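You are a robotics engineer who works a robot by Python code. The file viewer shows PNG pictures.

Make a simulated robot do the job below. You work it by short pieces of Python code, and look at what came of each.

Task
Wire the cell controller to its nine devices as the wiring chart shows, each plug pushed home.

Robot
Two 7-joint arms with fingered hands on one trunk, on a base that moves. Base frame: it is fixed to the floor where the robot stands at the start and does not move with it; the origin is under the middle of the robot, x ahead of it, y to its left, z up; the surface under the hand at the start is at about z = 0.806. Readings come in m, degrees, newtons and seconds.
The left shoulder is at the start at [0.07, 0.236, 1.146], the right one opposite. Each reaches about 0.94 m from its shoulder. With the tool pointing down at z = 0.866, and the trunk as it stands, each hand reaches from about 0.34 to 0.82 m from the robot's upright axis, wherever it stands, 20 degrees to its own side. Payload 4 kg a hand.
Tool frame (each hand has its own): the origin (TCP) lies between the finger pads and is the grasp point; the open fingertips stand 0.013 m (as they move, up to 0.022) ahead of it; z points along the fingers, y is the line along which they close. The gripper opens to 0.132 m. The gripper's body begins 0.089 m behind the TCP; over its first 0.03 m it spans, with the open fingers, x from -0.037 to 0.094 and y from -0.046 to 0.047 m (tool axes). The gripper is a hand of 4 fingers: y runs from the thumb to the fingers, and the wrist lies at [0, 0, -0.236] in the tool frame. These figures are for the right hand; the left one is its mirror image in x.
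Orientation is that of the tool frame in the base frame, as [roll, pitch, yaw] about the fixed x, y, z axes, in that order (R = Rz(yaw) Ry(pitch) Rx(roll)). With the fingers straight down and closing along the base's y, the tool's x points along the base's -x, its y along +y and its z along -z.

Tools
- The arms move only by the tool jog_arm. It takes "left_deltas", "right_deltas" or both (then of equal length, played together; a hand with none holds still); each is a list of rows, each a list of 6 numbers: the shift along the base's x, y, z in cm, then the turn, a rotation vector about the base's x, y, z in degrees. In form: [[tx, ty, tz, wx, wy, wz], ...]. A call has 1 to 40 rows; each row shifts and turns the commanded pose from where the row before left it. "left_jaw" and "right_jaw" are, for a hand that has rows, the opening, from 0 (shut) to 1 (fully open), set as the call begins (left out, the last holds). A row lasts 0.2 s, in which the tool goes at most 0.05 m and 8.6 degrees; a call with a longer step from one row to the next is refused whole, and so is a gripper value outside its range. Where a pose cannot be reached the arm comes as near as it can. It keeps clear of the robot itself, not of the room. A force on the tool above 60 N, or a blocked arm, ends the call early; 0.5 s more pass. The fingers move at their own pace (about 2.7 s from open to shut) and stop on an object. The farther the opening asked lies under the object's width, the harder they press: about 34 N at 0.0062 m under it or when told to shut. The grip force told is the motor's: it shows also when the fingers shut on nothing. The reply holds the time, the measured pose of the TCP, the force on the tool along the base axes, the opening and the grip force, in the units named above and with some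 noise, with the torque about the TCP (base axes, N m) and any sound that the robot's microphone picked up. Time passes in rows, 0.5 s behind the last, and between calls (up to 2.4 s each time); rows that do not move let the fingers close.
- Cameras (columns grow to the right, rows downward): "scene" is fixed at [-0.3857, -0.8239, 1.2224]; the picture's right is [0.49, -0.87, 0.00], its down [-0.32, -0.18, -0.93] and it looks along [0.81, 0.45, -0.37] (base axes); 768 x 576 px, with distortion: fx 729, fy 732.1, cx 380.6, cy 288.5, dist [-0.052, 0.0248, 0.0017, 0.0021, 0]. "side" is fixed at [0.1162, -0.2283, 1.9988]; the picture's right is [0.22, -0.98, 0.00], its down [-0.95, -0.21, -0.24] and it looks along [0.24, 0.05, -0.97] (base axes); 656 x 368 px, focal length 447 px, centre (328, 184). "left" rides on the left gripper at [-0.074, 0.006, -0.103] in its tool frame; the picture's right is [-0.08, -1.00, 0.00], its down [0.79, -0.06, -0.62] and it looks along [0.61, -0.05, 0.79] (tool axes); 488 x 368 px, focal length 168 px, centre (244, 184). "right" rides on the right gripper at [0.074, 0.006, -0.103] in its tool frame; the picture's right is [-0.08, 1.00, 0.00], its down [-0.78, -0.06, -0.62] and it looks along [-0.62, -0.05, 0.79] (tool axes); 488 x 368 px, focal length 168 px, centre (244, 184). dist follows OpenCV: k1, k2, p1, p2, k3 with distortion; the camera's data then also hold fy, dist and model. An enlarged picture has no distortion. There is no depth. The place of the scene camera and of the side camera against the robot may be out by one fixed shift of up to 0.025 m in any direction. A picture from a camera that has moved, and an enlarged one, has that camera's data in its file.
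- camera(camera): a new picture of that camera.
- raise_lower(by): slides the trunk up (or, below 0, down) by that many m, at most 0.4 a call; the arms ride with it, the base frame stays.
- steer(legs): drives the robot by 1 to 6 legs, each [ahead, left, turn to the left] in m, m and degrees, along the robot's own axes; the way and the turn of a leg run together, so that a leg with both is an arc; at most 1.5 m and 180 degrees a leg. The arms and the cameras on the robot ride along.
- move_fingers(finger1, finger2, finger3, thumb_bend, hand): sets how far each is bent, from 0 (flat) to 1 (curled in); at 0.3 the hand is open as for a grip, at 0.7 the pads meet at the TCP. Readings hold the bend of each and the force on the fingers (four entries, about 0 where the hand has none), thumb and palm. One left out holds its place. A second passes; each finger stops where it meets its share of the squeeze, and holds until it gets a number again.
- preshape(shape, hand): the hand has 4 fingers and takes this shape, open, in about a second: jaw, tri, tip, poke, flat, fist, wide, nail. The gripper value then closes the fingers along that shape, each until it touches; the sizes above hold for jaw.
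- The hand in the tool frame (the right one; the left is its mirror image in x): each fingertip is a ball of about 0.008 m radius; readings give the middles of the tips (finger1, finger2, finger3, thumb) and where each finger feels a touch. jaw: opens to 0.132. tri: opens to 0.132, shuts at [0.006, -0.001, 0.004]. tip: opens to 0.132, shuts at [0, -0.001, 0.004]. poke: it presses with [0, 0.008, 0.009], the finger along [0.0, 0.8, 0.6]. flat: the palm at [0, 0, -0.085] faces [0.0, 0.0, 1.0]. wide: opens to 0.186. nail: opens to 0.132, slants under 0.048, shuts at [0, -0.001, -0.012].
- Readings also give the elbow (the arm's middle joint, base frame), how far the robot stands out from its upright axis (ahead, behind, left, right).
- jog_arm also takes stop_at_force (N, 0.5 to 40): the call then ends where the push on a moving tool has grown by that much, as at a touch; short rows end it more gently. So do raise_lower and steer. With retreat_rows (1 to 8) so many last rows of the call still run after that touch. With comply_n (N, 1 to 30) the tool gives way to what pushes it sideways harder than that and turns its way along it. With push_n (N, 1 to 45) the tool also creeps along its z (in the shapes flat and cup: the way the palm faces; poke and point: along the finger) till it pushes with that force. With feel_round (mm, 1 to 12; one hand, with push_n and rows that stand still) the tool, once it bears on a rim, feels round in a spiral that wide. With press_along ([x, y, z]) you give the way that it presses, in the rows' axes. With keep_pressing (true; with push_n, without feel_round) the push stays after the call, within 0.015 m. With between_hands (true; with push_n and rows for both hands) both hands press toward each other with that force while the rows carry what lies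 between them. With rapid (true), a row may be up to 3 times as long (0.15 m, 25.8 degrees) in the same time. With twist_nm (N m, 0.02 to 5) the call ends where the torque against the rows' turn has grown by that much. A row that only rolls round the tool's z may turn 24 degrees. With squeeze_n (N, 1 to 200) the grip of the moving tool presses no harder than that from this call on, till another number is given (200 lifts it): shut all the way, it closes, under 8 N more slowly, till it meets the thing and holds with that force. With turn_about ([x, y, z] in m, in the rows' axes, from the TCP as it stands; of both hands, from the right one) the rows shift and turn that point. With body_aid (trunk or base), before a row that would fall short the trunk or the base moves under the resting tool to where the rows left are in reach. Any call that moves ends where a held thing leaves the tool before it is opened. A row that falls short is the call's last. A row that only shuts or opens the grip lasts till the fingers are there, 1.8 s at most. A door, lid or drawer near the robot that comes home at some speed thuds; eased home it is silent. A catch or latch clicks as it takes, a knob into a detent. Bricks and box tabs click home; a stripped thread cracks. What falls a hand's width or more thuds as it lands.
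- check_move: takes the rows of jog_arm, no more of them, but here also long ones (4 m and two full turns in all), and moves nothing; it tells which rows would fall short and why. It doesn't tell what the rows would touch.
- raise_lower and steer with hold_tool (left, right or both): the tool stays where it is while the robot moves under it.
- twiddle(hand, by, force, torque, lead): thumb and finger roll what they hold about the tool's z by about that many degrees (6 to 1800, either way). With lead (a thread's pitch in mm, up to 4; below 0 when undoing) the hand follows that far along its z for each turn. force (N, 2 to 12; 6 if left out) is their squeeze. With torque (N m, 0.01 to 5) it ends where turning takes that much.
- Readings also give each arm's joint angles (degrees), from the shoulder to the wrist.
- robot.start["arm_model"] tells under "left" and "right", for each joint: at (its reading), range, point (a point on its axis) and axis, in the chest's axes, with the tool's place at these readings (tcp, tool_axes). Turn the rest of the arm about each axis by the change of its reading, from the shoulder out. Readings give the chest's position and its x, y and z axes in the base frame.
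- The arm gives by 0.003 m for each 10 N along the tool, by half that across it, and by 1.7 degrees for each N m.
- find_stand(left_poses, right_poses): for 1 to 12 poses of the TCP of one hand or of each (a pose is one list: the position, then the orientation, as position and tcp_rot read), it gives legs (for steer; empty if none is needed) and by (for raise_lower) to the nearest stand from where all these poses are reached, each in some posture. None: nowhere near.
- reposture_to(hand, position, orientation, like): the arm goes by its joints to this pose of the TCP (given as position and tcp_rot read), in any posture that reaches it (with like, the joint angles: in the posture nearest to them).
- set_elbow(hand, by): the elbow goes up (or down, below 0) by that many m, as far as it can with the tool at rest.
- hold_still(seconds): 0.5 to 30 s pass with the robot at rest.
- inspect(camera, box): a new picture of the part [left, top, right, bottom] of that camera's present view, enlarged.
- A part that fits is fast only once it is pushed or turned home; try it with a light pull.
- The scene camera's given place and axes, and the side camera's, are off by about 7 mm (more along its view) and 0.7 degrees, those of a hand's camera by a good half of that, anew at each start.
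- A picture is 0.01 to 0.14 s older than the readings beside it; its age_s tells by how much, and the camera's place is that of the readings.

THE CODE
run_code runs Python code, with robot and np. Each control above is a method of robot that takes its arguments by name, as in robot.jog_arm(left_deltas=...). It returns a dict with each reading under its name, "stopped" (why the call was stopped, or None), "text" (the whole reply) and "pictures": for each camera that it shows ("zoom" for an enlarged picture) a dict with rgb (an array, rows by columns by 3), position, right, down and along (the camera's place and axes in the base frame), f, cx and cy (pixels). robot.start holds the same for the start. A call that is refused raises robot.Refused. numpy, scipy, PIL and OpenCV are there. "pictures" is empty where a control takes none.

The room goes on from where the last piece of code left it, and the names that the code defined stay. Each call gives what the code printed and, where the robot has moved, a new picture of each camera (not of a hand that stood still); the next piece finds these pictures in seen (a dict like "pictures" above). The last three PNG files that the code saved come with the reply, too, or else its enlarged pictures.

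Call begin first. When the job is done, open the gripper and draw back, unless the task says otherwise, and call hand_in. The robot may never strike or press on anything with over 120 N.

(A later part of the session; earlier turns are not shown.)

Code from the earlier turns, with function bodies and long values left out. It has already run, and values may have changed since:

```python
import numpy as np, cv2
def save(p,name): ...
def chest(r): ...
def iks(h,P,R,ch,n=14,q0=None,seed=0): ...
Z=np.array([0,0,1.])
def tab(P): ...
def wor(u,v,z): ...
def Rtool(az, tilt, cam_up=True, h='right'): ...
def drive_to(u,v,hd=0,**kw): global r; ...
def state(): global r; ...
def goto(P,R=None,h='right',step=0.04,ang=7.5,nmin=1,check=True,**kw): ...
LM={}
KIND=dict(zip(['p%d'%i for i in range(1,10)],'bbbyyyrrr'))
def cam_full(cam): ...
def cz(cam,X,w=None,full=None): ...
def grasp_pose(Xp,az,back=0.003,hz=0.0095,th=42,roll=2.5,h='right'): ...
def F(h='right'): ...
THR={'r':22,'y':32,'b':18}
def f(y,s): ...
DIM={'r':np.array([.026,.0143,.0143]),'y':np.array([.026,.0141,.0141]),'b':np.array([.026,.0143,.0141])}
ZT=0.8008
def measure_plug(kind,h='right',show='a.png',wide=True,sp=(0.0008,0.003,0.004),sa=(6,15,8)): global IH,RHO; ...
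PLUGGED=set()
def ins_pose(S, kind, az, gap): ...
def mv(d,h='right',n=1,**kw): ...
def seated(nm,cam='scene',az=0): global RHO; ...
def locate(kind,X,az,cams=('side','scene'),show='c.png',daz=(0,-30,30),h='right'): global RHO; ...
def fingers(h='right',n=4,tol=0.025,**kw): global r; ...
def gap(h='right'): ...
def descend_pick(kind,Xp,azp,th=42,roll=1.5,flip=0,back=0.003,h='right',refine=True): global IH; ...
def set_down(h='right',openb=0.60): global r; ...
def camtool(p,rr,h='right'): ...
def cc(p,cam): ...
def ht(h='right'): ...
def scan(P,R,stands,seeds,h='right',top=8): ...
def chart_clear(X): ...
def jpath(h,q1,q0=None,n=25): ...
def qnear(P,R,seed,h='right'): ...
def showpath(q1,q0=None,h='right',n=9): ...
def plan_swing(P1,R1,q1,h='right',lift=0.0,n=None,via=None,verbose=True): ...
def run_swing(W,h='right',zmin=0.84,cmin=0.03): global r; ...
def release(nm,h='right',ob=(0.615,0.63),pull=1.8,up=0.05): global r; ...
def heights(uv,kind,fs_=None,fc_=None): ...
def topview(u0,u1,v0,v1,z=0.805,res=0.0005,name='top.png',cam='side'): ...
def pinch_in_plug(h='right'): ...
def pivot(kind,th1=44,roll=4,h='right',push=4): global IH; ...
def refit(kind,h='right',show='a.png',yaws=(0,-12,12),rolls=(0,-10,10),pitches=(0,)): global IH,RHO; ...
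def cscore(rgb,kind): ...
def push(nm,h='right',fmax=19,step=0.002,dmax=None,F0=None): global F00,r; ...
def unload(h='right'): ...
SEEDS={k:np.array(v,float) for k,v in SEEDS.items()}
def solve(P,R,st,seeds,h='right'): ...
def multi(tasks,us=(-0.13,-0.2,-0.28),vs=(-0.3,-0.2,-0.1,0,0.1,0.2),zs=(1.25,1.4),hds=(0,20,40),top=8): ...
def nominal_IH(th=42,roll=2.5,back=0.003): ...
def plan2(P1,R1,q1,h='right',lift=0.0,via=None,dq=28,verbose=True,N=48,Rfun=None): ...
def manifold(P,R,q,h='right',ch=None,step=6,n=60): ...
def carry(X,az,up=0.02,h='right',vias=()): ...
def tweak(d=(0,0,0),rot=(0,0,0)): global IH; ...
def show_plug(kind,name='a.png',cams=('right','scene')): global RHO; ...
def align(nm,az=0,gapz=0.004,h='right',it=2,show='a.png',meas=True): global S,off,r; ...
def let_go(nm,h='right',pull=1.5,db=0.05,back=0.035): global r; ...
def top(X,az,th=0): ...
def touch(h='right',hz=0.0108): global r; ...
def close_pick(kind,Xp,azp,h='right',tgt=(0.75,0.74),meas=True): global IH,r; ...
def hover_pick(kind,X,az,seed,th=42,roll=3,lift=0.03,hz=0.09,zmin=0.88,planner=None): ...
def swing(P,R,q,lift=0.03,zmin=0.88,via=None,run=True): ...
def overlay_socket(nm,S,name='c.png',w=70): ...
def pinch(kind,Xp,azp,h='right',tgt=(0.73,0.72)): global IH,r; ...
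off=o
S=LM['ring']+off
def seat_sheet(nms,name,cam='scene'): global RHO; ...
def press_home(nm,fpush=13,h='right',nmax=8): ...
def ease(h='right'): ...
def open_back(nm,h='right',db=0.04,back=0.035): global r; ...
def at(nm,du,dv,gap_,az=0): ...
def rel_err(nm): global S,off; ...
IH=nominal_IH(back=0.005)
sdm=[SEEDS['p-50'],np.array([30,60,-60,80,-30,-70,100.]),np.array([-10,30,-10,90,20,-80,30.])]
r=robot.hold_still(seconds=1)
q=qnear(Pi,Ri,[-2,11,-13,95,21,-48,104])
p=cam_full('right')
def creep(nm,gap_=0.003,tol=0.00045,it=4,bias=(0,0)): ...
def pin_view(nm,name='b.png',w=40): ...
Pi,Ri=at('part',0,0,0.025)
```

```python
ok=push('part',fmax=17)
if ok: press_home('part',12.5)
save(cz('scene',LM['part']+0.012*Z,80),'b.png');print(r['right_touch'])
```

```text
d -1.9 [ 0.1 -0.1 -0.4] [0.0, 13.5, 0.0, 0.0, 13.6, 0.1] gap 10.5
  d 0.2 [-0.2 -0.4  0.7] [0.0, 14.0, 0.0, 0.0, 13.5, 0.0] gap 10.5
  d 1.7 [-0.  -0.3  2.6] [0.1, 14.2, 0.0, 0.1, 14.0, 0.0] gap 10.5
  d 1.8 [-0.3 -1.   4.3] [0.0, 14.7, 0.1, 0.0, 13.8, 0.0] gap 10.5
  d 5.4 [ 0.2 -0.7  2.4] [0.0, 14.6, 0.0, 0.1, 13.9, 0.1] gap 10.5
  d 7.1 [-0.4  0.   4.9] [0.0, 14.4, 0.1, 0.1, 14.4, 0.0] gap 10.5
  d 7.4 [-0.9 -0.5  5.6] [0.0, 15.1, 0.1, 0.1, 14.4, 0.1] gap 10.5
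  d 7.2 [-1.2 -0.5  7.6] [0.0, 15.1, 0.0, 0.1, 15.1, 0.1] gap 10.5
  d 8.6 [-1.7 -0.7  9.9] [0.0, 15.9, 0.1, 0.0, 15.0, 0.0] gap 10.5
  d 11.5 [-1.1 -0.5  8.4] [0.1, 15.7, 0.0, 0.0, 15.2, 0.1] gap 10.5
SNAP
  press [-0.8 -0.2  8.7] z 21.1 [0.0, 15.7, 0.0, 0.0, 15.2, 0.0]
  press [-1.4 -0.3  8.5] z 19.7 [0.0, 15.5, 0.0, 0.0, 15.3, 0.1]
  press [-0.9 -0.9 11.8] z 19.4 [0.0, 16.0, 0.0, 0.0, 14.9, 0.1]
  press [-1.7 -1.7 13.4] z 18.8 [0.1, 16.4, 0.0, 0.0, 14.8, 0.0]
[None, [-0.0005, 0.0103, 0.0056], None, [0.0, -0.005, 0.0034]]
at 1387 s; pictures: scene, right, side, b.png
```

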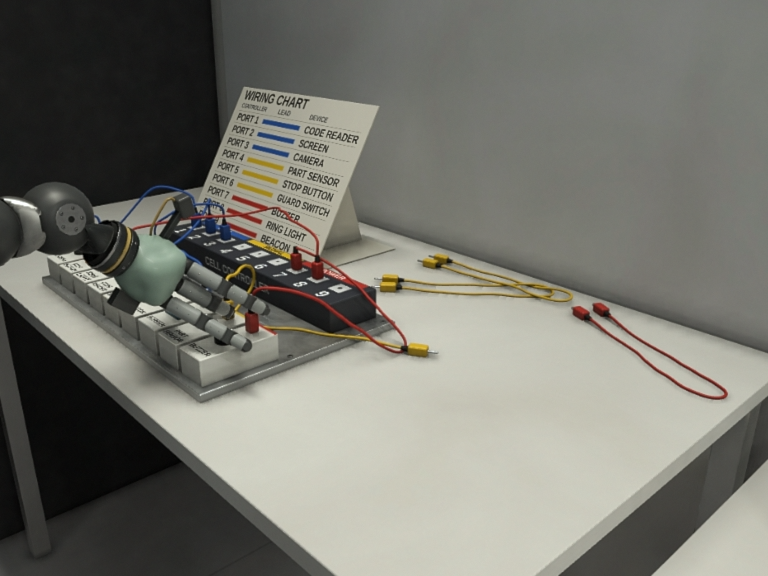

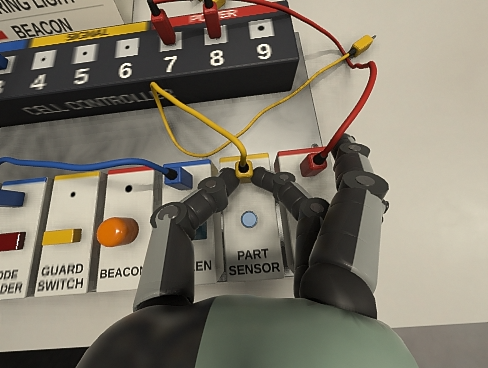

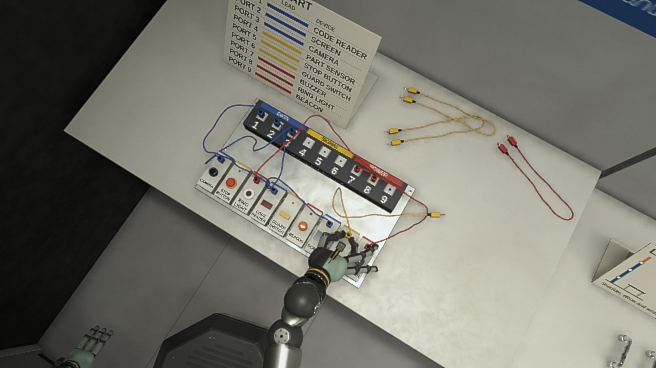

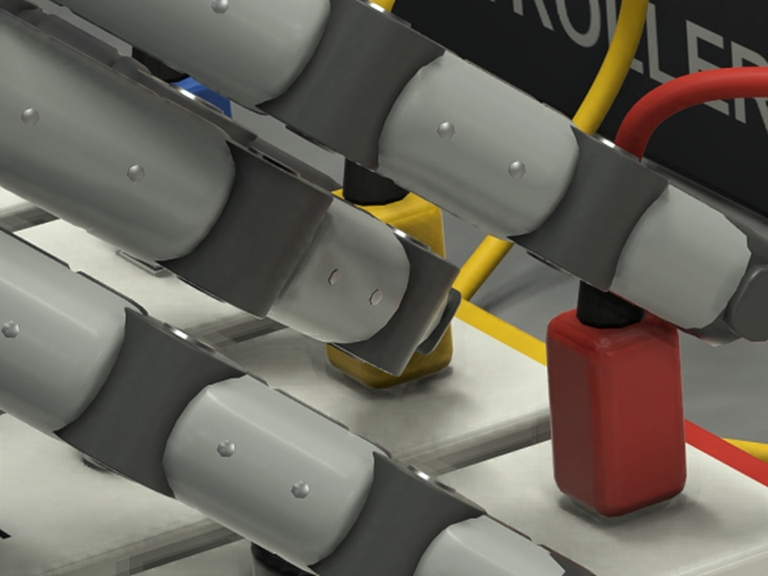

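```python
ease();open_back('part',db=0.04)
mv(wor(-0.01,0.0,0.05)-wor(0,0,0),n=4,stop_at_force=3);print(r['stopped'])
mv(wor(0.03,-0.03,0.06)-wor(0,0,0),n=3)
seat_sheet(['part','buzzer','screen','p8'],'a.png')
XY2,aY2=locate('y',wor(0.515,-0.30,0.808),-58,show='b.png')
save(cz('scene',XY2,90),'c.png')
TY=wor(0.555,-0.42,ZT+0.007)
o=multi([grasp_pose(XY2,aY2,0,0.0105,20,1.5)+(sdm+[SEEDS['p0']],),grasp_pose(TY,-60)+(sdm,)],us=(-0.14,-0.2),vs=(-0.2,-0.1,0,0.1),zs=(1.42,),hds=(0,15,30),top=5)
```

```text
eased [ 0.5 -0.2  2.1]
gap 0.0208 [0.0, 0.0, 0.1, 0.0, 0.1, 0.0] [0.3, 0.62, 0.0, 0.66]
[-0.2  0.2 -0.5] None
None
plug y 2 [ 0.5138 -0.304   0.8078] -59.8 rms 0.153
46 (-0.14, 0.1, 1.42, 15) [16, 34, -5, 60, -37, -63, 18] [20, 39, -25, 48, -1, -52, 4]
46 (-0.14, 0.1, 1.42, 30) [-5, 27, 31, 72, -26, -69, -5] [-7, 43, 5, 58, -1, -51, 3]
46 (-0.2, 0, 1.42, 30) [10, 36, 6, 61, -38, -66, 24] [11, 40, -12, 51, 1, -57, 6]
44 (-0.14, 0, 1.42, 15) [18, 28, -11, 66, -34, -71, 22] [21, 36, -35, 56, 1, -62, 11]
43 (-0.14, 0, 1.42, 30) [-2, 32, 14, 76, -41, -71, 27] [9, 57, -37, 65, -28, -57, 57]
at 1400 s; pictures: scene, right, side, a.png, b.png, c.png
```

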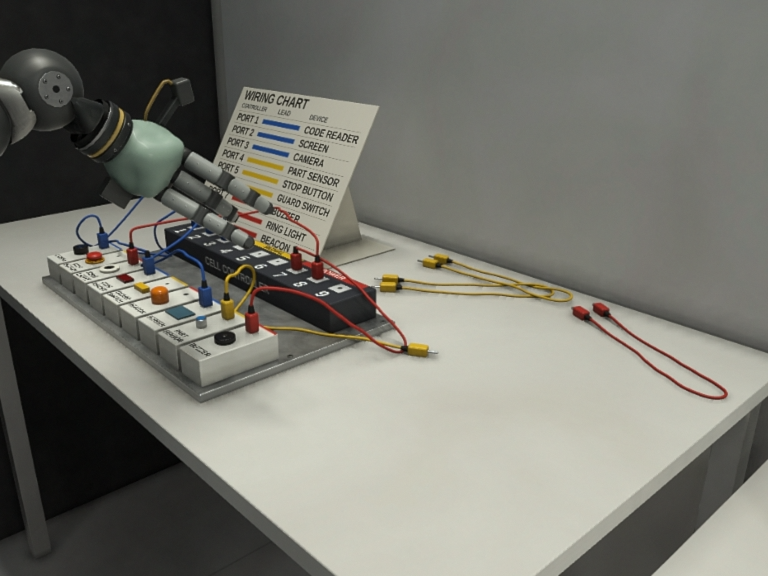

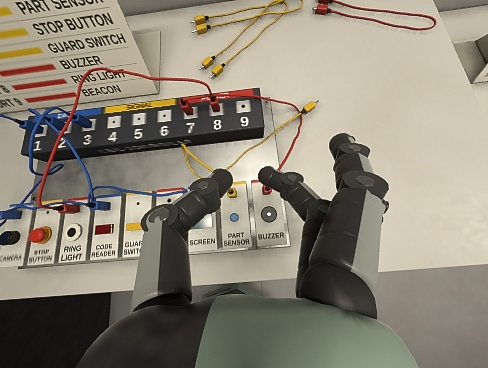

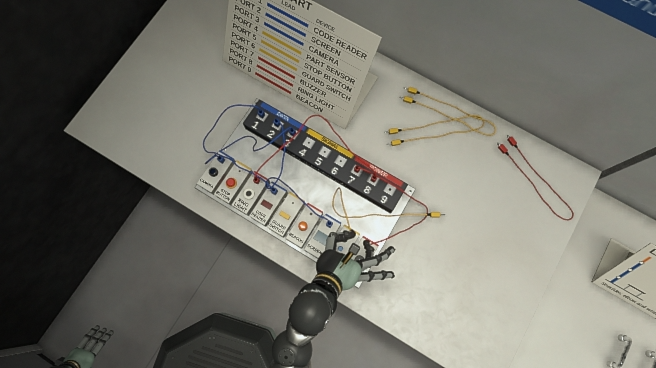

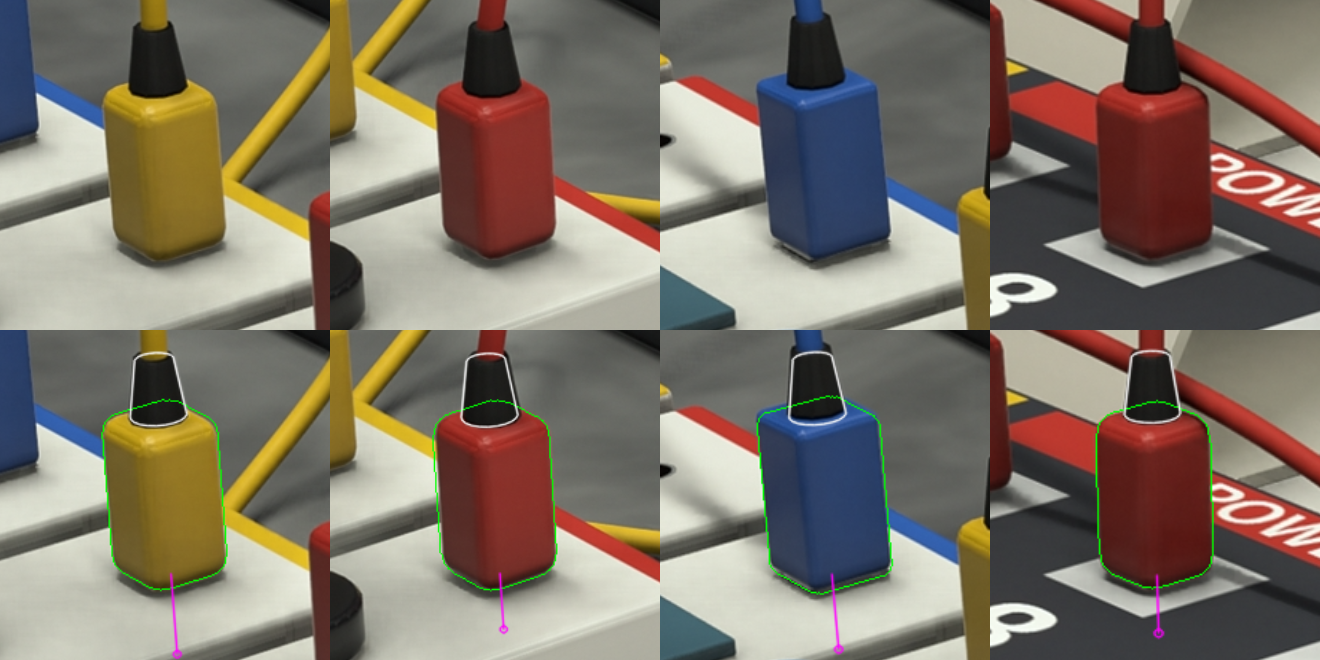

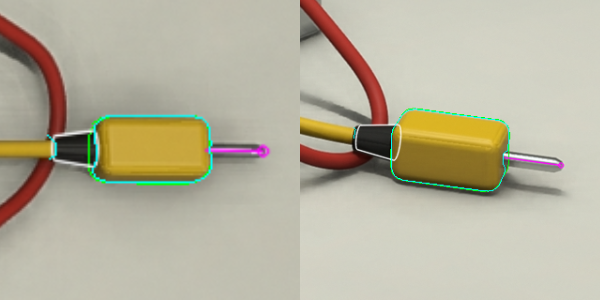

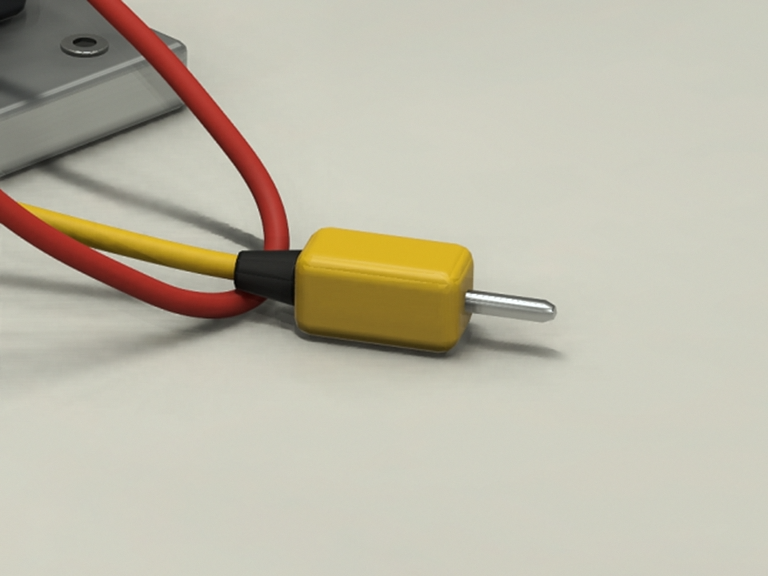

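```python
drive_to(-0.15,0.05,17,hold_tool='right');print(r['right_joint angles'],tab(r['right_position']))
Pt,Rt=grasp_pose(XY2,aY2,0,0.0105,8,0);Ph=Pt+0.11*Z
q=qnear(Ph,Rt,[16,34,-5,70,-37,-75,18]);print(q.round())
swing(Ph,Rt,q,lift=0.03,zmin=0.90)
fingers(finger1=0,finger3=1.0,finger2=0.62,thumb_bend=0.63)
XY2,aY2=descend_pick('y',XY2,aY2,th=8,roll=0,back=-0.002)
pinch('y',XY2,aY2)
carry(wor(0.555,-0.42,0),-62,up=0.02)
set_down()
XY2,aY2=locate('y',wor(0.555,-0.42,0.808),-62,cams=('right','scene'),show='b.png')
```

```text
base [-0.1521  0.0526  0.    ] 16.5 None
[-41.1, 16.3, -5.3, 137.7, 28.8, -47.9, 96.9] [ 0.3215 -0.1568  1.0018]
[ 23.  17.  30.  72. -40. -96.  -8.]
roll -125 rest 0 zmin 0.912 chart 0.249 margin 9
plan2 6 step 27 end 0 zmin 0.912 chart 0.249 True
plan_swing 4 step 30 end 0 zmin 0.912 chart 0.249 True
swung [22.5, 15.9, 31.0, 73.8, -39.2, -96.6, -9.5] [0.1, 0.0, 0.0, 0.0, 0.0, 0.0]
plug y 1 [ 0.5144 -0.3032  0.8079] -59.6 rms 0.105
hand cam shift [0.6 0.8 0. ]
down [-0.3 -0.4 -0.8] [0.0, 0.0, 0.0, 0.0, 0.0, 0.0] [0.8296 0.8159 0.867  0.8179]
touch [0.9 0.9 4.1] [0.0, 0.0, 0.1, 0.0, 3.6, 0.0] [0.025  0.0108 0.0627 0.0124]
grip [0.0, 11.4, 0.0, 0.0, 16.4, 0.0] gap 9.9
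carry [ 0.5505 -0.4196  0.8373] [-0.4 -0.1  0.1] [0.0, 11.3, 0.0, 0.0, 11.4, 0.0]
!! stopped in row 7 (right hand): the force on the tool changed by as much as was asked; the commanded pose now lies on the row's line, as far along as the tool got []
plug y 2 [ 0.5555 -0.4179  0.8074] -65.9 rms 0.175
at 1436 s; pictures: scene, right, left, side, a.png, b.png
```

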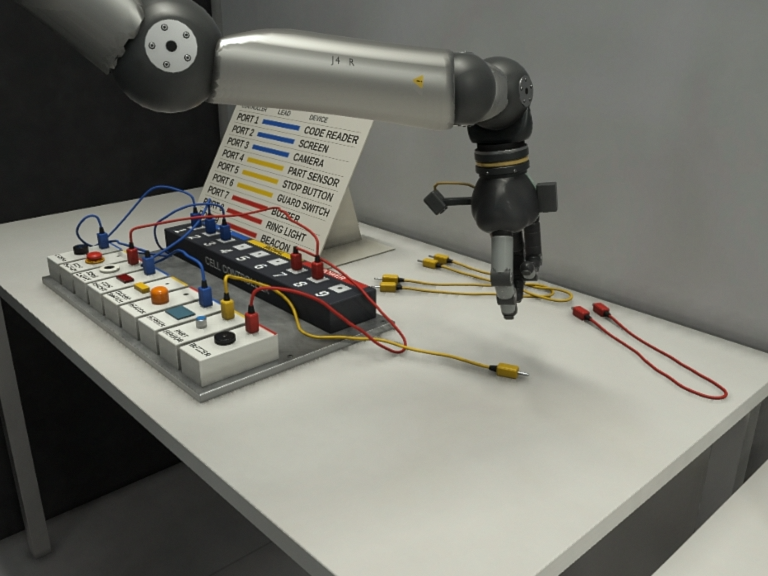

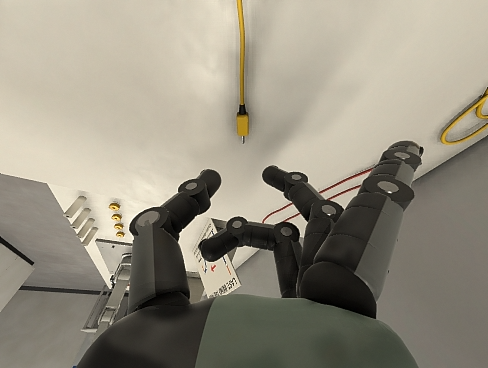

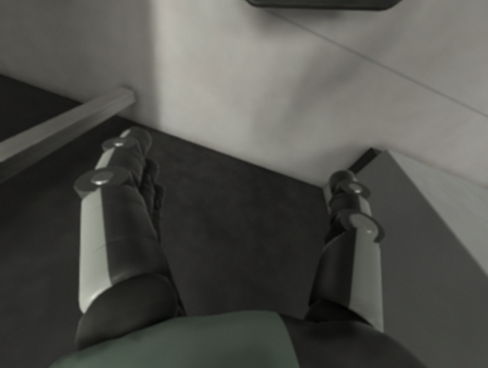

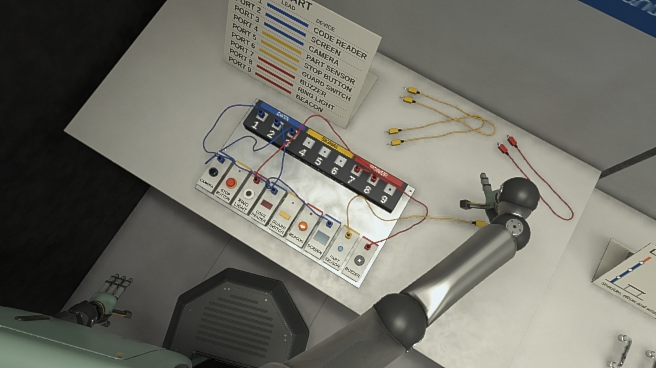

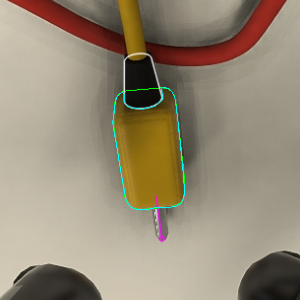

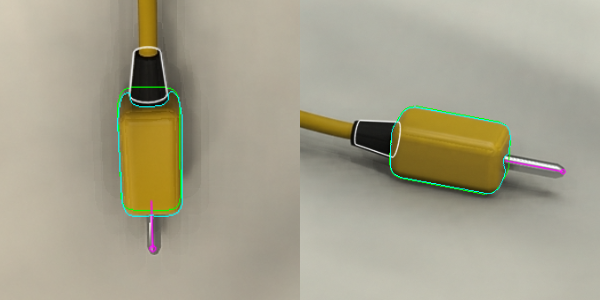

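```python
hover_pick('y',XY2,aY2,[20,39,-25,60,-1,-62,4],hz=0.085,lift=0.01,zmin=0.87)
fingers(finger2=0.62,thumb_bend=0.63)
XY2,aY2=locate('y',XY2,aY2,cams=('right',),show='c.png',daz=(0,))
XY2,aY2=descend_pick('y',XY2,aY2,roll=3,back=0.004)
close_pick('y',XY2,aY2)
assert min(r['right_finger forces'][1],r['right_finger forces'][4])>9
goto(wor(0.52,-0.36,0.96))
fingers(finger1=0.5);print(r['right_joint angles'])
```

```text
hover q [ 16.  41. -17.  68.  -5. -72.   8.] 43
roll 5 rest 0 zmin 0.887 chart 0.206 margin 41
plan2 2 step 27 end 0 zmin 0.887 chart 0.206 True
plan_swing 2 step 23 end 0 zmin 0.887 chart 0.205 True
swung [14.8, 40.8, -15.6, 69.3, -2.4, -73.3, 4.6] [0.1, 0.0, 0.0, 0.0, 0.0, 0.0]
plug y 1 [ 0.5555 -0.4188  0.8079] -65.8 rms 0.174
plug y 1 [ 0.5546 -0.418   0.8079] -65.5 rms 0.156
hand cam shift [-1.   0.9  0. ]
down [ 0.5  0.3 -0.8] [0.0, 0.0, 0.0, 0.0, 0.1, 0.0] [0.8172 0.816  0.8653 0.8147]
touch [-0.4  0.6  1. ] [0.1, 0.1, 0.0, 0.1, 0.9, 0.1] [0.0146 0.0129 0.0627 0.0121]
closed [0.0, 0.66, 1.0, 0.69] [0.0, 13.1, 0.1, 0.1, 14.8, 0.2] gap 8.9
[0.0, 13.2, 0.0, 0.0, 13.2, 0.0]
fit 1 d [-1.5  0.9  0.9] rot [ 0.8  0.6 -0.3] off [] rms 0.169
in hand [1.2 2.7 9.8] phi 47.4 axis [ 0.405 -0.914 -0.012]
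pinch [-2.3 -1.8  4.6]
[9.8, 41.3, -12.1, 87.7, -5.1, -87.8, 7.0]
at 1451 s; pictures: scene, right, side, c.png, a.png
```

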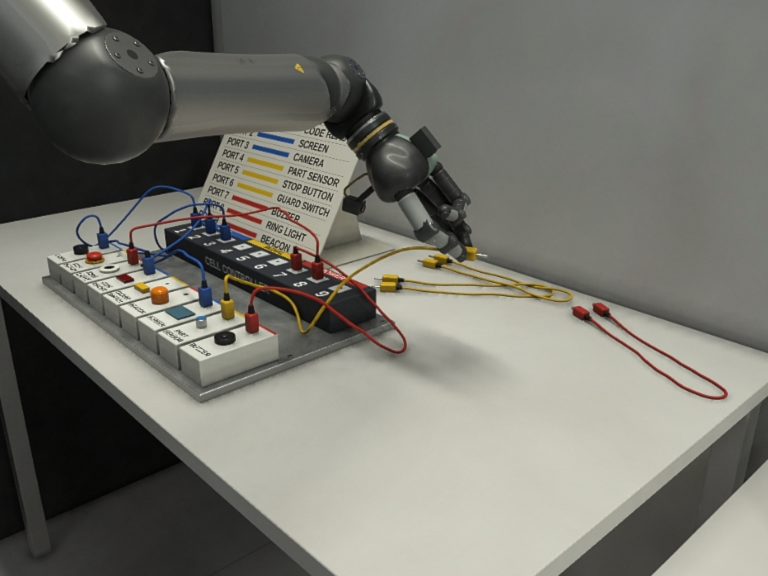

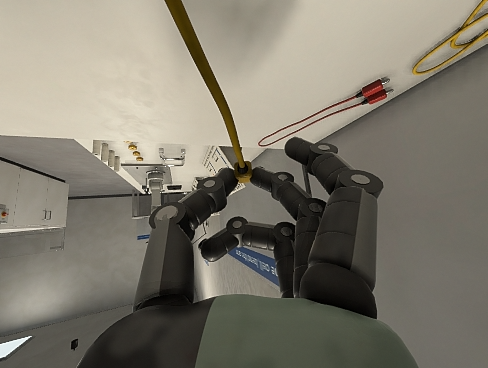

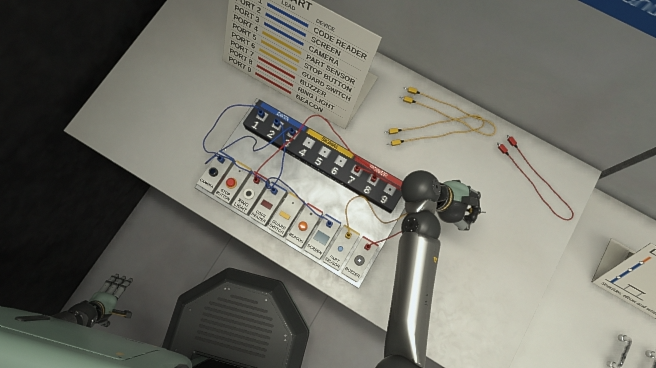

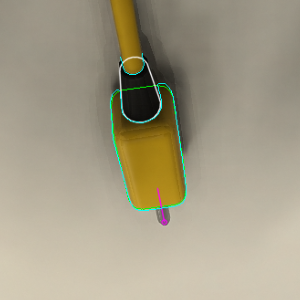

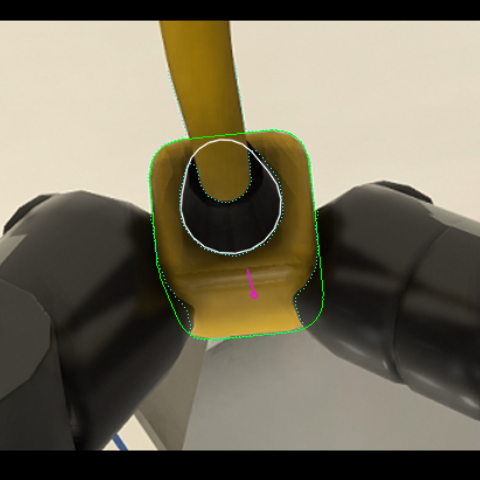

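```python
Pm=wor(0.47,-0.22,1.10);Rm=Rtool(75,50)
q=qnear(Pm,Rm,[-15,40,10,115,-45,-15,125]);print(q.round())
swing(Pm,Rm,q,lift=0.02,zmin=0.93)
o=multi([ins_pose(LM['p4'],'y',90,0)+(['ins90'],)],us=(-0.15,-0.2),vs=(0.05,0.1,0.15),zs=(1.42,),hds=(25,35,45),top=3)
drive_to(-0.16,0.06,36);print(tab(r['right_position']),F())
save(cz('scene',wor(0.43,-0.03,0.95),300),'b.png')
```

```text
[ 11.  80. -17.  88. -55.  33. 128.]
roll 54 rest 143 zmin 0.950 chart 0.232 margin 5
plan2 4 step 28 end 143 zmin 0.950 chart 0.232 False
plan_swing 5 step 59 end 0 zmin 0.950 chart 0.242 False
Traceback (most recent call last):
  File "code215", line 3, in <module>
    swing(Pm,Rm,q,lift=0.02,zmin=0.93)
    ~~~~~^^^^^^^^^^^^^^^^^^^^^^^^^^^^^
  File "code163", line 14, in swing
    if not c: raise RuntimeError('no swing')
              ^^^^^^^^^^^^^^^^^^^^^^^^^^^^^^
RuntimeError: no swing
at 1451 s; pictures: none, as the robot has not moved
```

```python
drive_to(-0.17,0.0,34,hold_tool='right');print(r['right_joint angles'],tab(r['right_position']))
Pm=wor(0.46,-0.20,1.10);Rm=Rtool(50,50)
for m,q,e in iks('right',Pm,Rm,chest(r),n=8,q0=np.array([-15,40,10,115,-45,-15,125.])): print(round(m),q.round())
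q=qnear(Pm,Rm,[-15,40,10,115,-45,-15,125]);showpath(q)
W=swing(Pm,Rm,q,lift=0.02,zmin=0.93,run=False)
```

```text
base [-0.1677 -0.0031  0.    ] 34.3 None
[-13.3, 40.7, 13.2, 95.6, -0.2, -90.0, 5.5] [ 0.527  -0.3564  0.9591]
16 [ 104.  124. -118.  119.  -33.    5.  156.]
16 [-38.  41.  57. 116. -68.  -5. 145.]
7 [  66.  117. -102.  120.   -7.    8.  165.]
  [ 0.525 -0.357  0.961] zmin 0.948 chart 0.240 tool z [ 0.31 -0.59 -0.74]
  [ 0.555 -0.349  0.976] zmin 0.941 chart 0.219 tool z [ 0.48 -0.49 -0.73]
  [ 0.577 -0.333  0.994] zmin 0.940 chart 0.208 tool z [ 0.61 -0.36 -0.71]
  [ 0.587 -0.312  1.013] zmin 0.947 chart 0.206 tool z [ 0.7  -0.2  -0.69]
  [ 0.585 -0.287  1.033] zmin 0.963 chart 0.214 tool z [ 0.75 -0.03 -0.67]
  [ 0.571 -0.261  1.051] zmin 0.986 chart 0.228 tool z [ 0.75  0.14 -0.65]
  [ 0.545 -0.237  1.068] zmin 1.017 chart 0.249 tool z [ 0.7   0.31 -0.64]
  [ 0.507 -0.216  1.084] zmin 1.053 chart 0.278 tool z [ 0.61  0.46 -0.64]
  [ 0.46 -0.2   1.1 ] zmin 1.086 chart 0.319 tool z [ 0.49  0.59 -0.64]
roll 83 rest 148 zmin 0.948 chart 0.239 margin 5
plan2 4 step 27 end 148 zmin 0.948 chart 0.239 False
plan_swing 5 step 30 end 0 zmin 0.945 chart 0.240 True
at 1456 s; pictures: scene, left, side
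```

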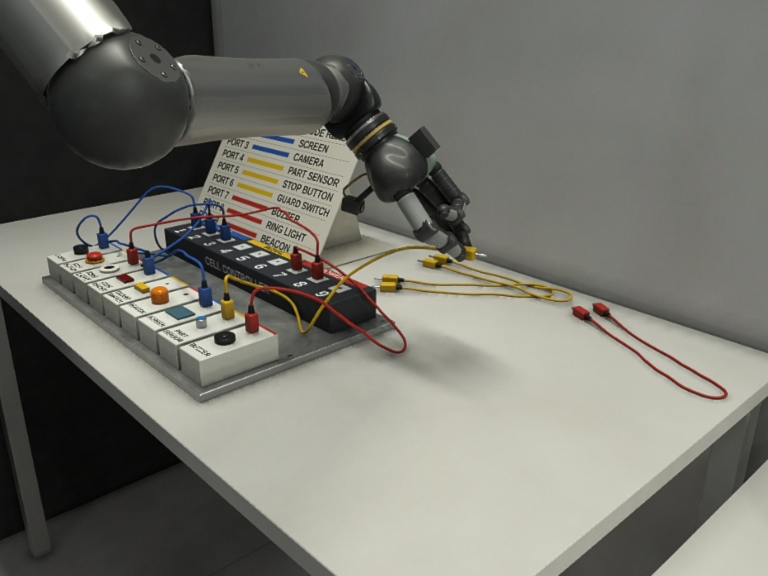

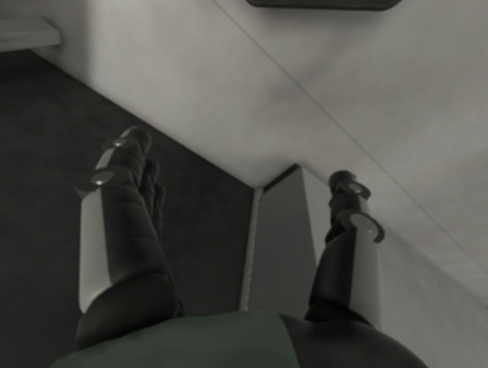

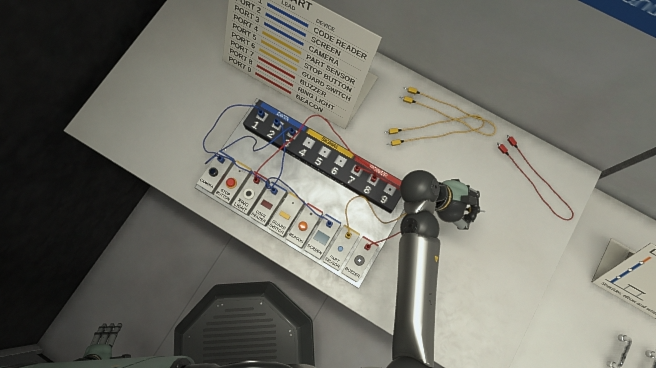

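```python
import inspect as _ins
names=['state','mv','goto','drive_to','trunk_to','qnear','iks','multi','swing','run_swing','showpath','Rtool','grasp_pose','top','nominal_IH','fingers','locate','hover_pick','descend_pick','close_pick','pinch','carry','set_down','measure_plug','refit','tweak','show_plug','ins_pose','at','rel_err','creep','align','overlay_socket','pin_view','push','press_home','ease','open_back','seat_sheet','topview','cz','save','cam_full','Fm']
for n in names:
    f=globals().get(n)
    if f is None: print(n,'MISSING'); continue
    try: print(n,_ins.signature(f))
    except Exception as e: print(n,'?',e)
print(SEEDS)
print(PLUGGED)
state()
```

```text
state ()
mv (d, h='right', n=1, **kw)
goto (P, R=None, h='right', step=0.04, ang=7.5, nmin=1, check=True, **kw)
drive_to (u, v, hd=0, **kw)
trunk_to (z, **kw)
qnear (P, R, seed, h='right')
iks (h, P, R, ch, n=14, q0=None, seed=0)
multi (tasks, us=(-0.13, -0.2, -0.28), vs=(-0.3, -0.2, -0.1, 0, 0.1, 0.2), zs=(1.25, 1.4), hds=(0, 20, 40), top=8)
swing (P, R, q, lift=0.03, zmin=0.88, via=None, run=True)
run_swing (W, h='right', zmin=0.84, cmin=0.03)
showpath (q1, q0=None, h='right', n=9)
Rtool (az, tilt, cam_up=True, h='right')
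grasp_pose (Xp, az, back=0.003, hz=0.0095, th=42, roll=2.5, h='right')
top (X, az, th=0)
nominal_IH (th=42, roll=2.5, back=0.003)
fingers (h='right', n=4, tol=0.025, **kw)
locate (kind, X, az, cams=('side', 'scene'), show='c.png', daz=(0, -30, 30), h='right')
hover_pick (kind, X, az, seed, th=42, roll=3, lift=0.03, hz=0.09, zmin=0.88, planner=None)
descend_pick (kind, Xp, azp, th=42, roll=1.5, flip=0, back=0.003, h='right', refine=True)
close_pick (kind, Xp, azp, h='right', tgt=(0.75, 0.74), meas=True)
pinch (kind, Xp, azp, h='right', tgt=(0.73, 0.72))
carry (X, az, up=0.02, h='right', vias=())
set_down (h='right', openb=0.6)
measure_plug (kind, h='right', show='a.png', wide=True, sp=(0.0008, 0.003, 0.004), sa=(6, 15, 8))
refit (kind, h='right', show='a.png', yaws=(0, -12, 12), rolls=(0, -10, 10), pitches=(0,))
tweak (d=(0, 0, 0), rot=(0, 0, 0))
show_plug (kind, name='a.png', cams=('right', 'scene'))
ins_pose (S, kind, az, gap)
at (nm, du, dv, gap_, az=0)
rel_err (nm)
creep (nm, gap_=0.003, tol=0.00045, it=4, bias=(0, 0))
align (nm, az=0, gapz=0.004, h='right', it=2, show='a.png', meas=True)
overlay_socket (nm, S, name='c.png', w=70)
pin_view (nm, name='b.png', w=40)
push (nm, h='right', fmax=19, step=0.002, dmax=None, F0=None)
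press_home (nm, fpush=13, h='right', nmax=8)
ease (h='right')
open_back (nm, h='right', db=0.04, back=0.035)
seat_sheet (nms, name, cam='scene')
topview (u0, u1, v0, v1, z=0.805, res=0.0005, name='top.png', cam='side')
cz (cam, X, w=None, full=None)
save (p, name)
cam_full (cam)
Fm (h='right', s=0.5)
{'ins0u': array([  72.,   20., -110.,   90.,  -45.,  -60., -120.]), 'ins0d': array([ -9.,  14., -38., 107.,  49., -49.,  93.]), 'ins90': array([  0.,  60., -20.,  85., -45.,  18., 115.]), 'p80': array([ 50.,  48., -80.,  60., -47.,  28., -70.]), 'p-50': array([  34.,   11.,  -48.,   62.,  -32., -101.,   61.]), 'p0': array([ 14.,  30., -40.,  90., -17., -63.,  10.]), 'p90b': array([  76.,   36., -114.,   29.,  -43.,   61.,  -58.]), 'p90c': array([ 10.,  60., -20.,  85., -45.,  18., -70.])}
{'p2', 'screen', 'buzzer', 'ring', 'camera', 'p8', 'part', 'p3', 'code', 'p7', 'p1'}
at 1457 s; pictures: scene, side
```

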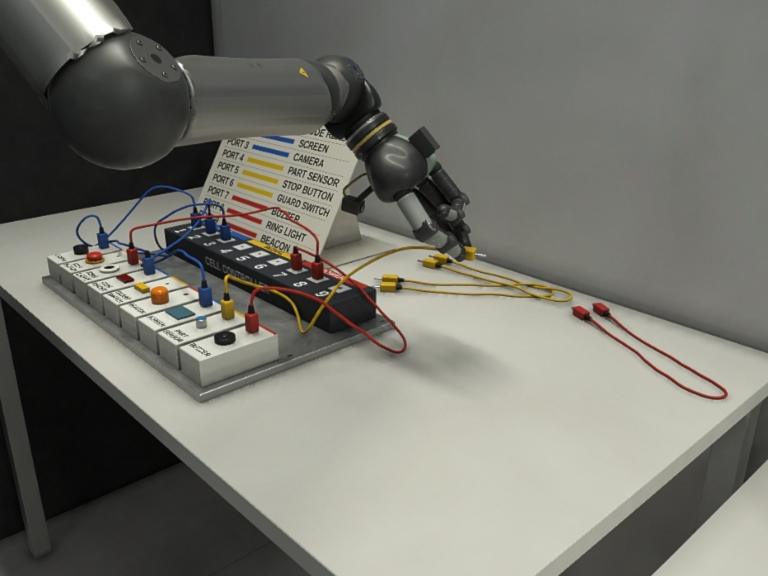

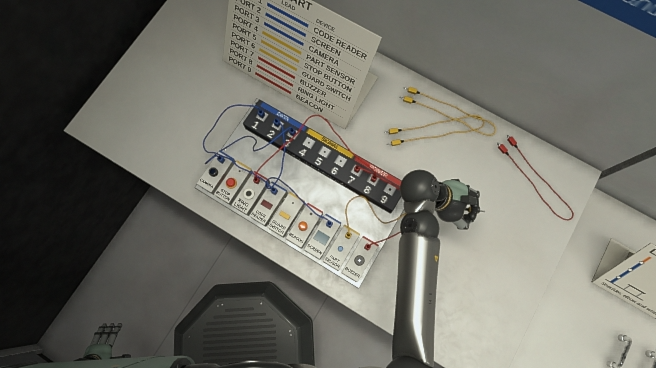

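```python
run_swing(W,zmin=0.93);state();print(tab(r['right_position']),r['right_finger forces'],F())
```

```text
swung [-37.1, 40.1, 58.0, 116.2, -69.8, -4.4, 144.5] [0.1, 12.5, 0.1, 0.0, 12.5, 0.1]
[ 0.4607 -0.2001  1.0999] [0.0, 12.5, 0.0, 0.0, 12.5, 0.0] [-0.5  1.1  0.2]
at 1464 s; pictures: scene, right, side
```

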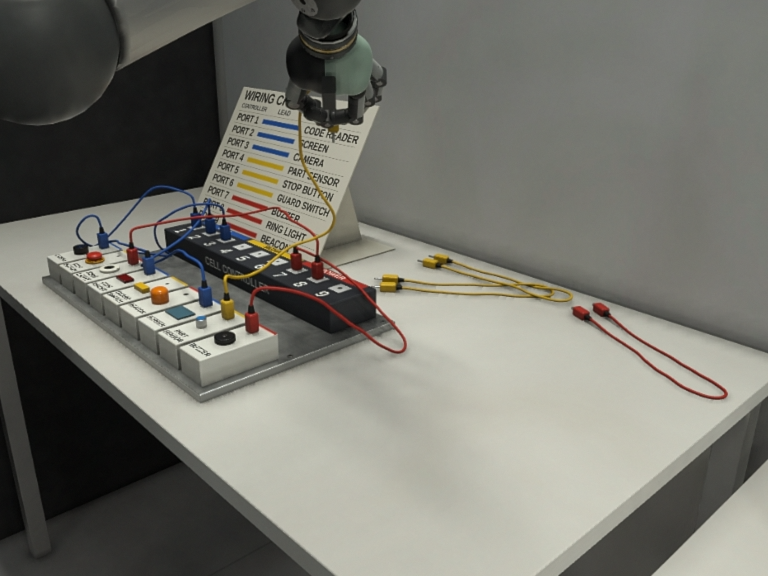

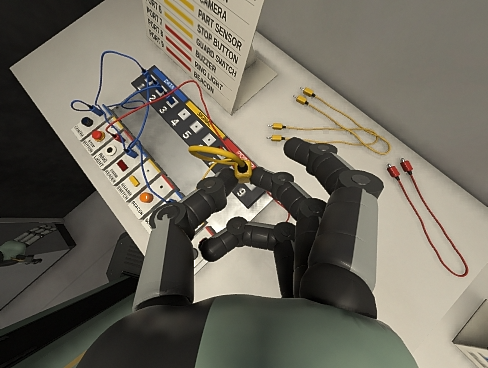

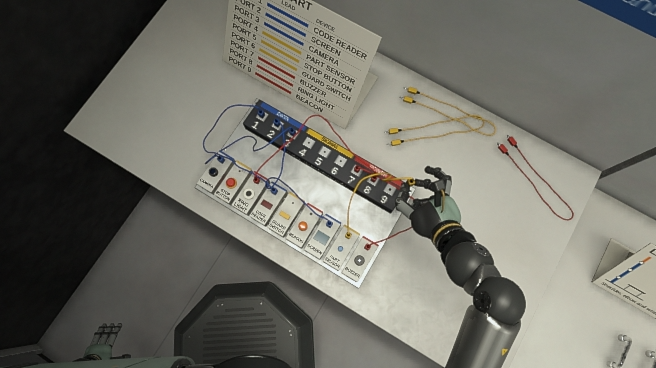

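```python
q0=np.array(r['right_joint angles'])
T=[(*at('p4',0,0,0.07,90),[SEEDS['ins90'],q0]),(*at('p4',0,0,-0.014,90),[SEEDS['ins90'],q0])]
o=multi(T,us=(-0.14,-0.17,-0.21),vs=(0.0,0.06,0.12,0.18),zs=(1.42,),hds=(25,34,44),top=8)
```

```text
35 (-0.14, 0.18, 1.42, 34) [-10, 69, -7, 84, -49, 24, 118] [2, 61, -23, 69, -48, 25, 107]
34 (-0.14, 0.0, 1.42, 44) [-9, 57, 0, 93, -50, 5, 126] [-3, 51, -10, 79, -46, 7, 115]
34 (-0.14, 0.06, 1.42, 44) [-22, 60, 10, 93, -50, 11, 123] [-12, 56, -6, 79, -44, 14, 114]
34 (-0.17, 0.06, 1.42, 44) [-14, 63, 3, 86, -50, 14, 122] [-4, 57, -11, 72, -47, 17, 112]
34 (-0.21, 0.12, 1.42, 44) [-11, 68, -2, 74, -50, 26, 117] [4, 61, -20, 58, -48, 29, 107]
33 (-0.14, 0.12, 1.42, 34) [-1, 64, -13, 87, -51, 16, 120] [7, 56, -23, 72, -49, 18, 109]
33 (-0.17, 0.0, 1.42, 44) [-2, 58, -5, 86, -51, 8, 124] [4, 52, -14, 72, -48, 10, 113]
33 (-0.17, 0.18, 1.42, 34) [3, 69, -18, 77, -51, 26, 115] [13, 60, -32, 60, -50, 29, 105]
at 1464 s; pictures: none, as the robot has not moved
```

```python
drive_to(-0.16,0.08,40)
print(tab(r['right_position']),r['right_finger forces'],F())
P,R=at('p4',-0.01,-0.03,0.10,90)
q=qnear(P,R,[-15,60,3,90,-50,12,123]);print(q.round())
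showpath(q)
W=swing(P,R,q,lift=0.0,zmin=0.93,run=False)
```

```text
base [-0.1649  0.0812  0.    ] 40.3 None
[ 0.4842 -0.0528  1.1004] [0.0, 12.5, 0.0, 0.0, 12.5, 0.0] [-1.   0.5 -0.4]
[-19.  64.  10.  91. -55.  16. 122.]
  [ 0.482 -0.055  1.102] zmin 1.088 chart 0.207 tool z [ 0.43  0.64 -0.64]
  [ 0.484 -0.026  1.091] zmin 1.074 chart 0.177 tool z [ 0.37  0.68 -0.63]
  [ 0.485 -0.001  1.078] zmin 1.060 chart 0.155 tool z [ 0.3   0.72 -0.62]
  [0.484 0.02  1.065] zmin 1.047 chart 0.143 tool z [ 0.24  0.74 -0.62]
  [0.484 0.036 1.051] zmin 1.033 chart 0.131 tool z [ 0.19  0.76 -0.63]
  [0.483 0.047 1.036] zmin 1.018 chart 0.119 tool z [ 0.14  0.76 -0.63]
  [0.482 0.052 1.021] zmin 1.004 chart 0.109 tool z [ 0.09  0.76 -0.64]
  [0.483 0.052 1.005] zmin 0.990 chart 0.099 tool z [ 0.06  0.75 -0.66]
  [0.485 0.047 0.99 ] zmin 0.977 chart 0.089 tool z [ 0.03  0.74 -0.68]
roll -22 rest 0 zmin 0.977 chart 0.089 margin 23
plan2 2 step 28 end 0 zmin 0.977 chart 0.089 True
plan_swing 2 step 29 end 0 zmin 0.977 chart 0.089 True
at 1467 s; pictures: scene, right, left, side
```

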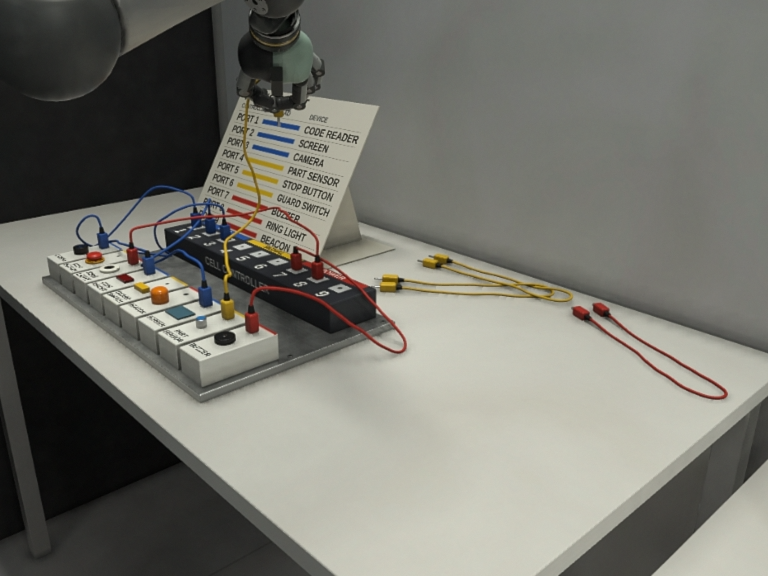

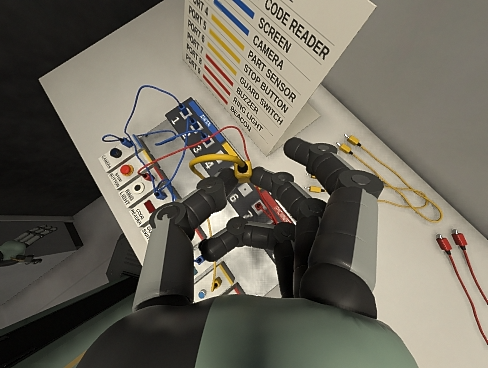

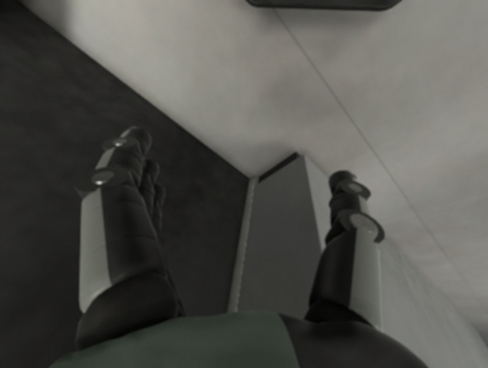

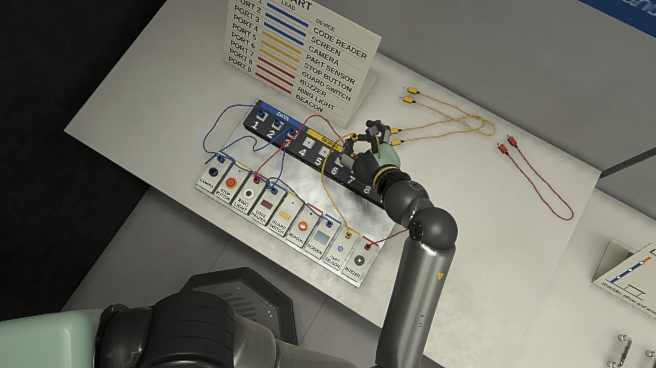

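```python
goto(P,R,step=0.015,ang=4)
state();print(r['right_joint angles'],r['right_finger forces'])
measure_plug('y' if 'y' in DIM else KIND['p4'],wide=False,sp=(0.0003,0.003,0.004));show_plug(KIND['p4'],'b.png')
```

```text
[-15.4, 55.8, 18.3, 89.2, -66.9, 9.3, 115.9] [0.0, 12.4, 0.0, 0.0, 12.5, 0.1]
fit 1 d [-0.  -0.1 -0.4] rot [ 1.3 -1.3 -0.3] off [] rms 0.154
in hand [ 1.5  2.5 10.1] phi 48.7 axis [-0.007 -0.024 -1.   ]
at 1470 s; pictures: scene, right, side, a.png, b.png
```

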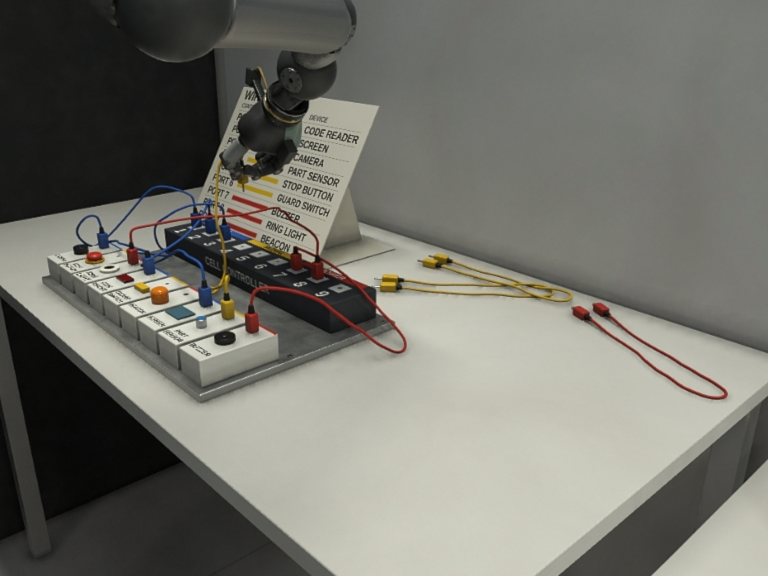

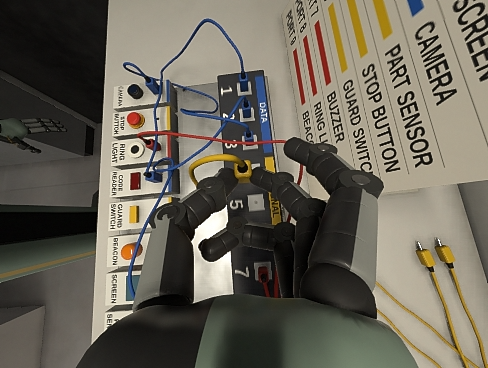

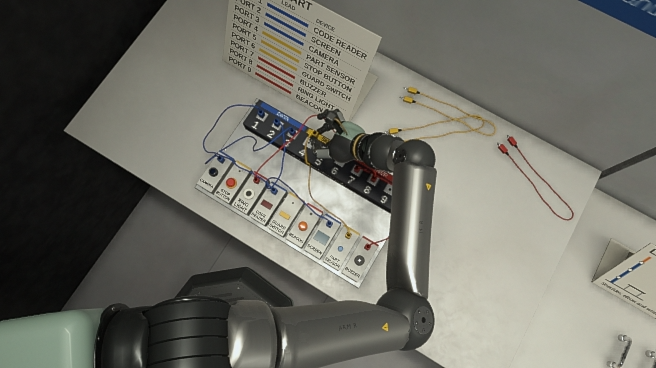

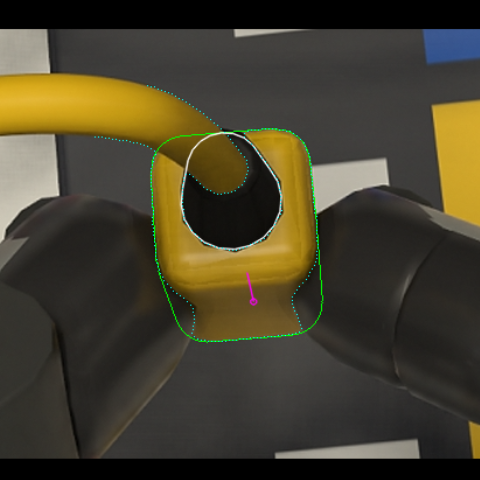

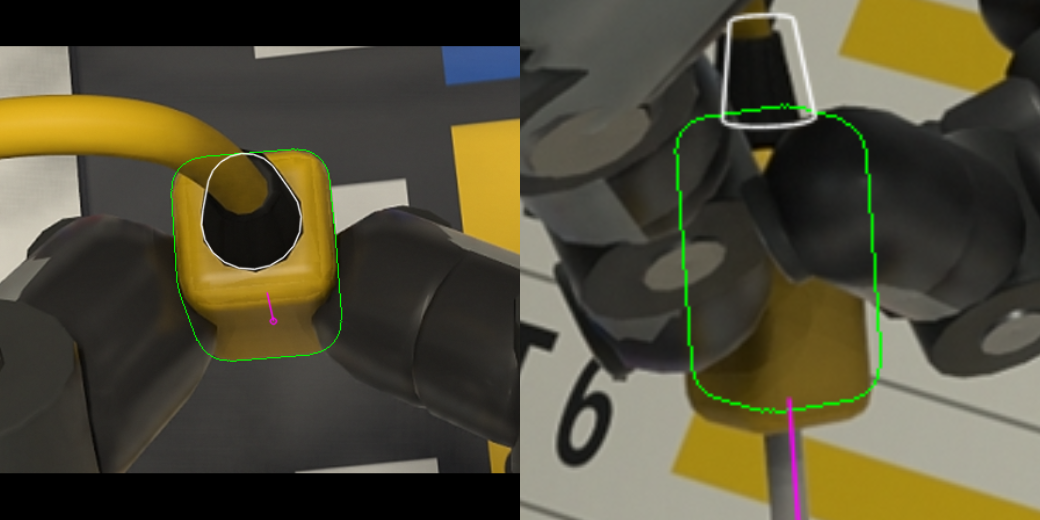

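```python
fingers(finger1=0.58);print(r['right_finger forces'])
goto(*at('p4',0,-0.012,0.035,90),step=0.012,ang=4,stop_at_force=4);print(r['stopped'],F())
goto(*at('p4',0,0,0.022,90),step=0.008,ang=4,stop_at_force=4);print(r['stopped'],F())
e=rel_err('p4');print(off);overlay_socket('p4',S)
```

```text
[0.1, 12.5, 0.0, 0.0, 12.6, 0.0]
None [-0.3 -0.9  0.1]
None [ 0.3  0.1 -0.4]
offset [ 0.2 -0.5 -0.5] ['guard', 'beacon', 'stop'] rms 0.26
  err [-0.3  1.2 21. ]
[ 0.     -0.0005 -0.0005]
at 1477 s; pictures: scene, right, side, c.png
```

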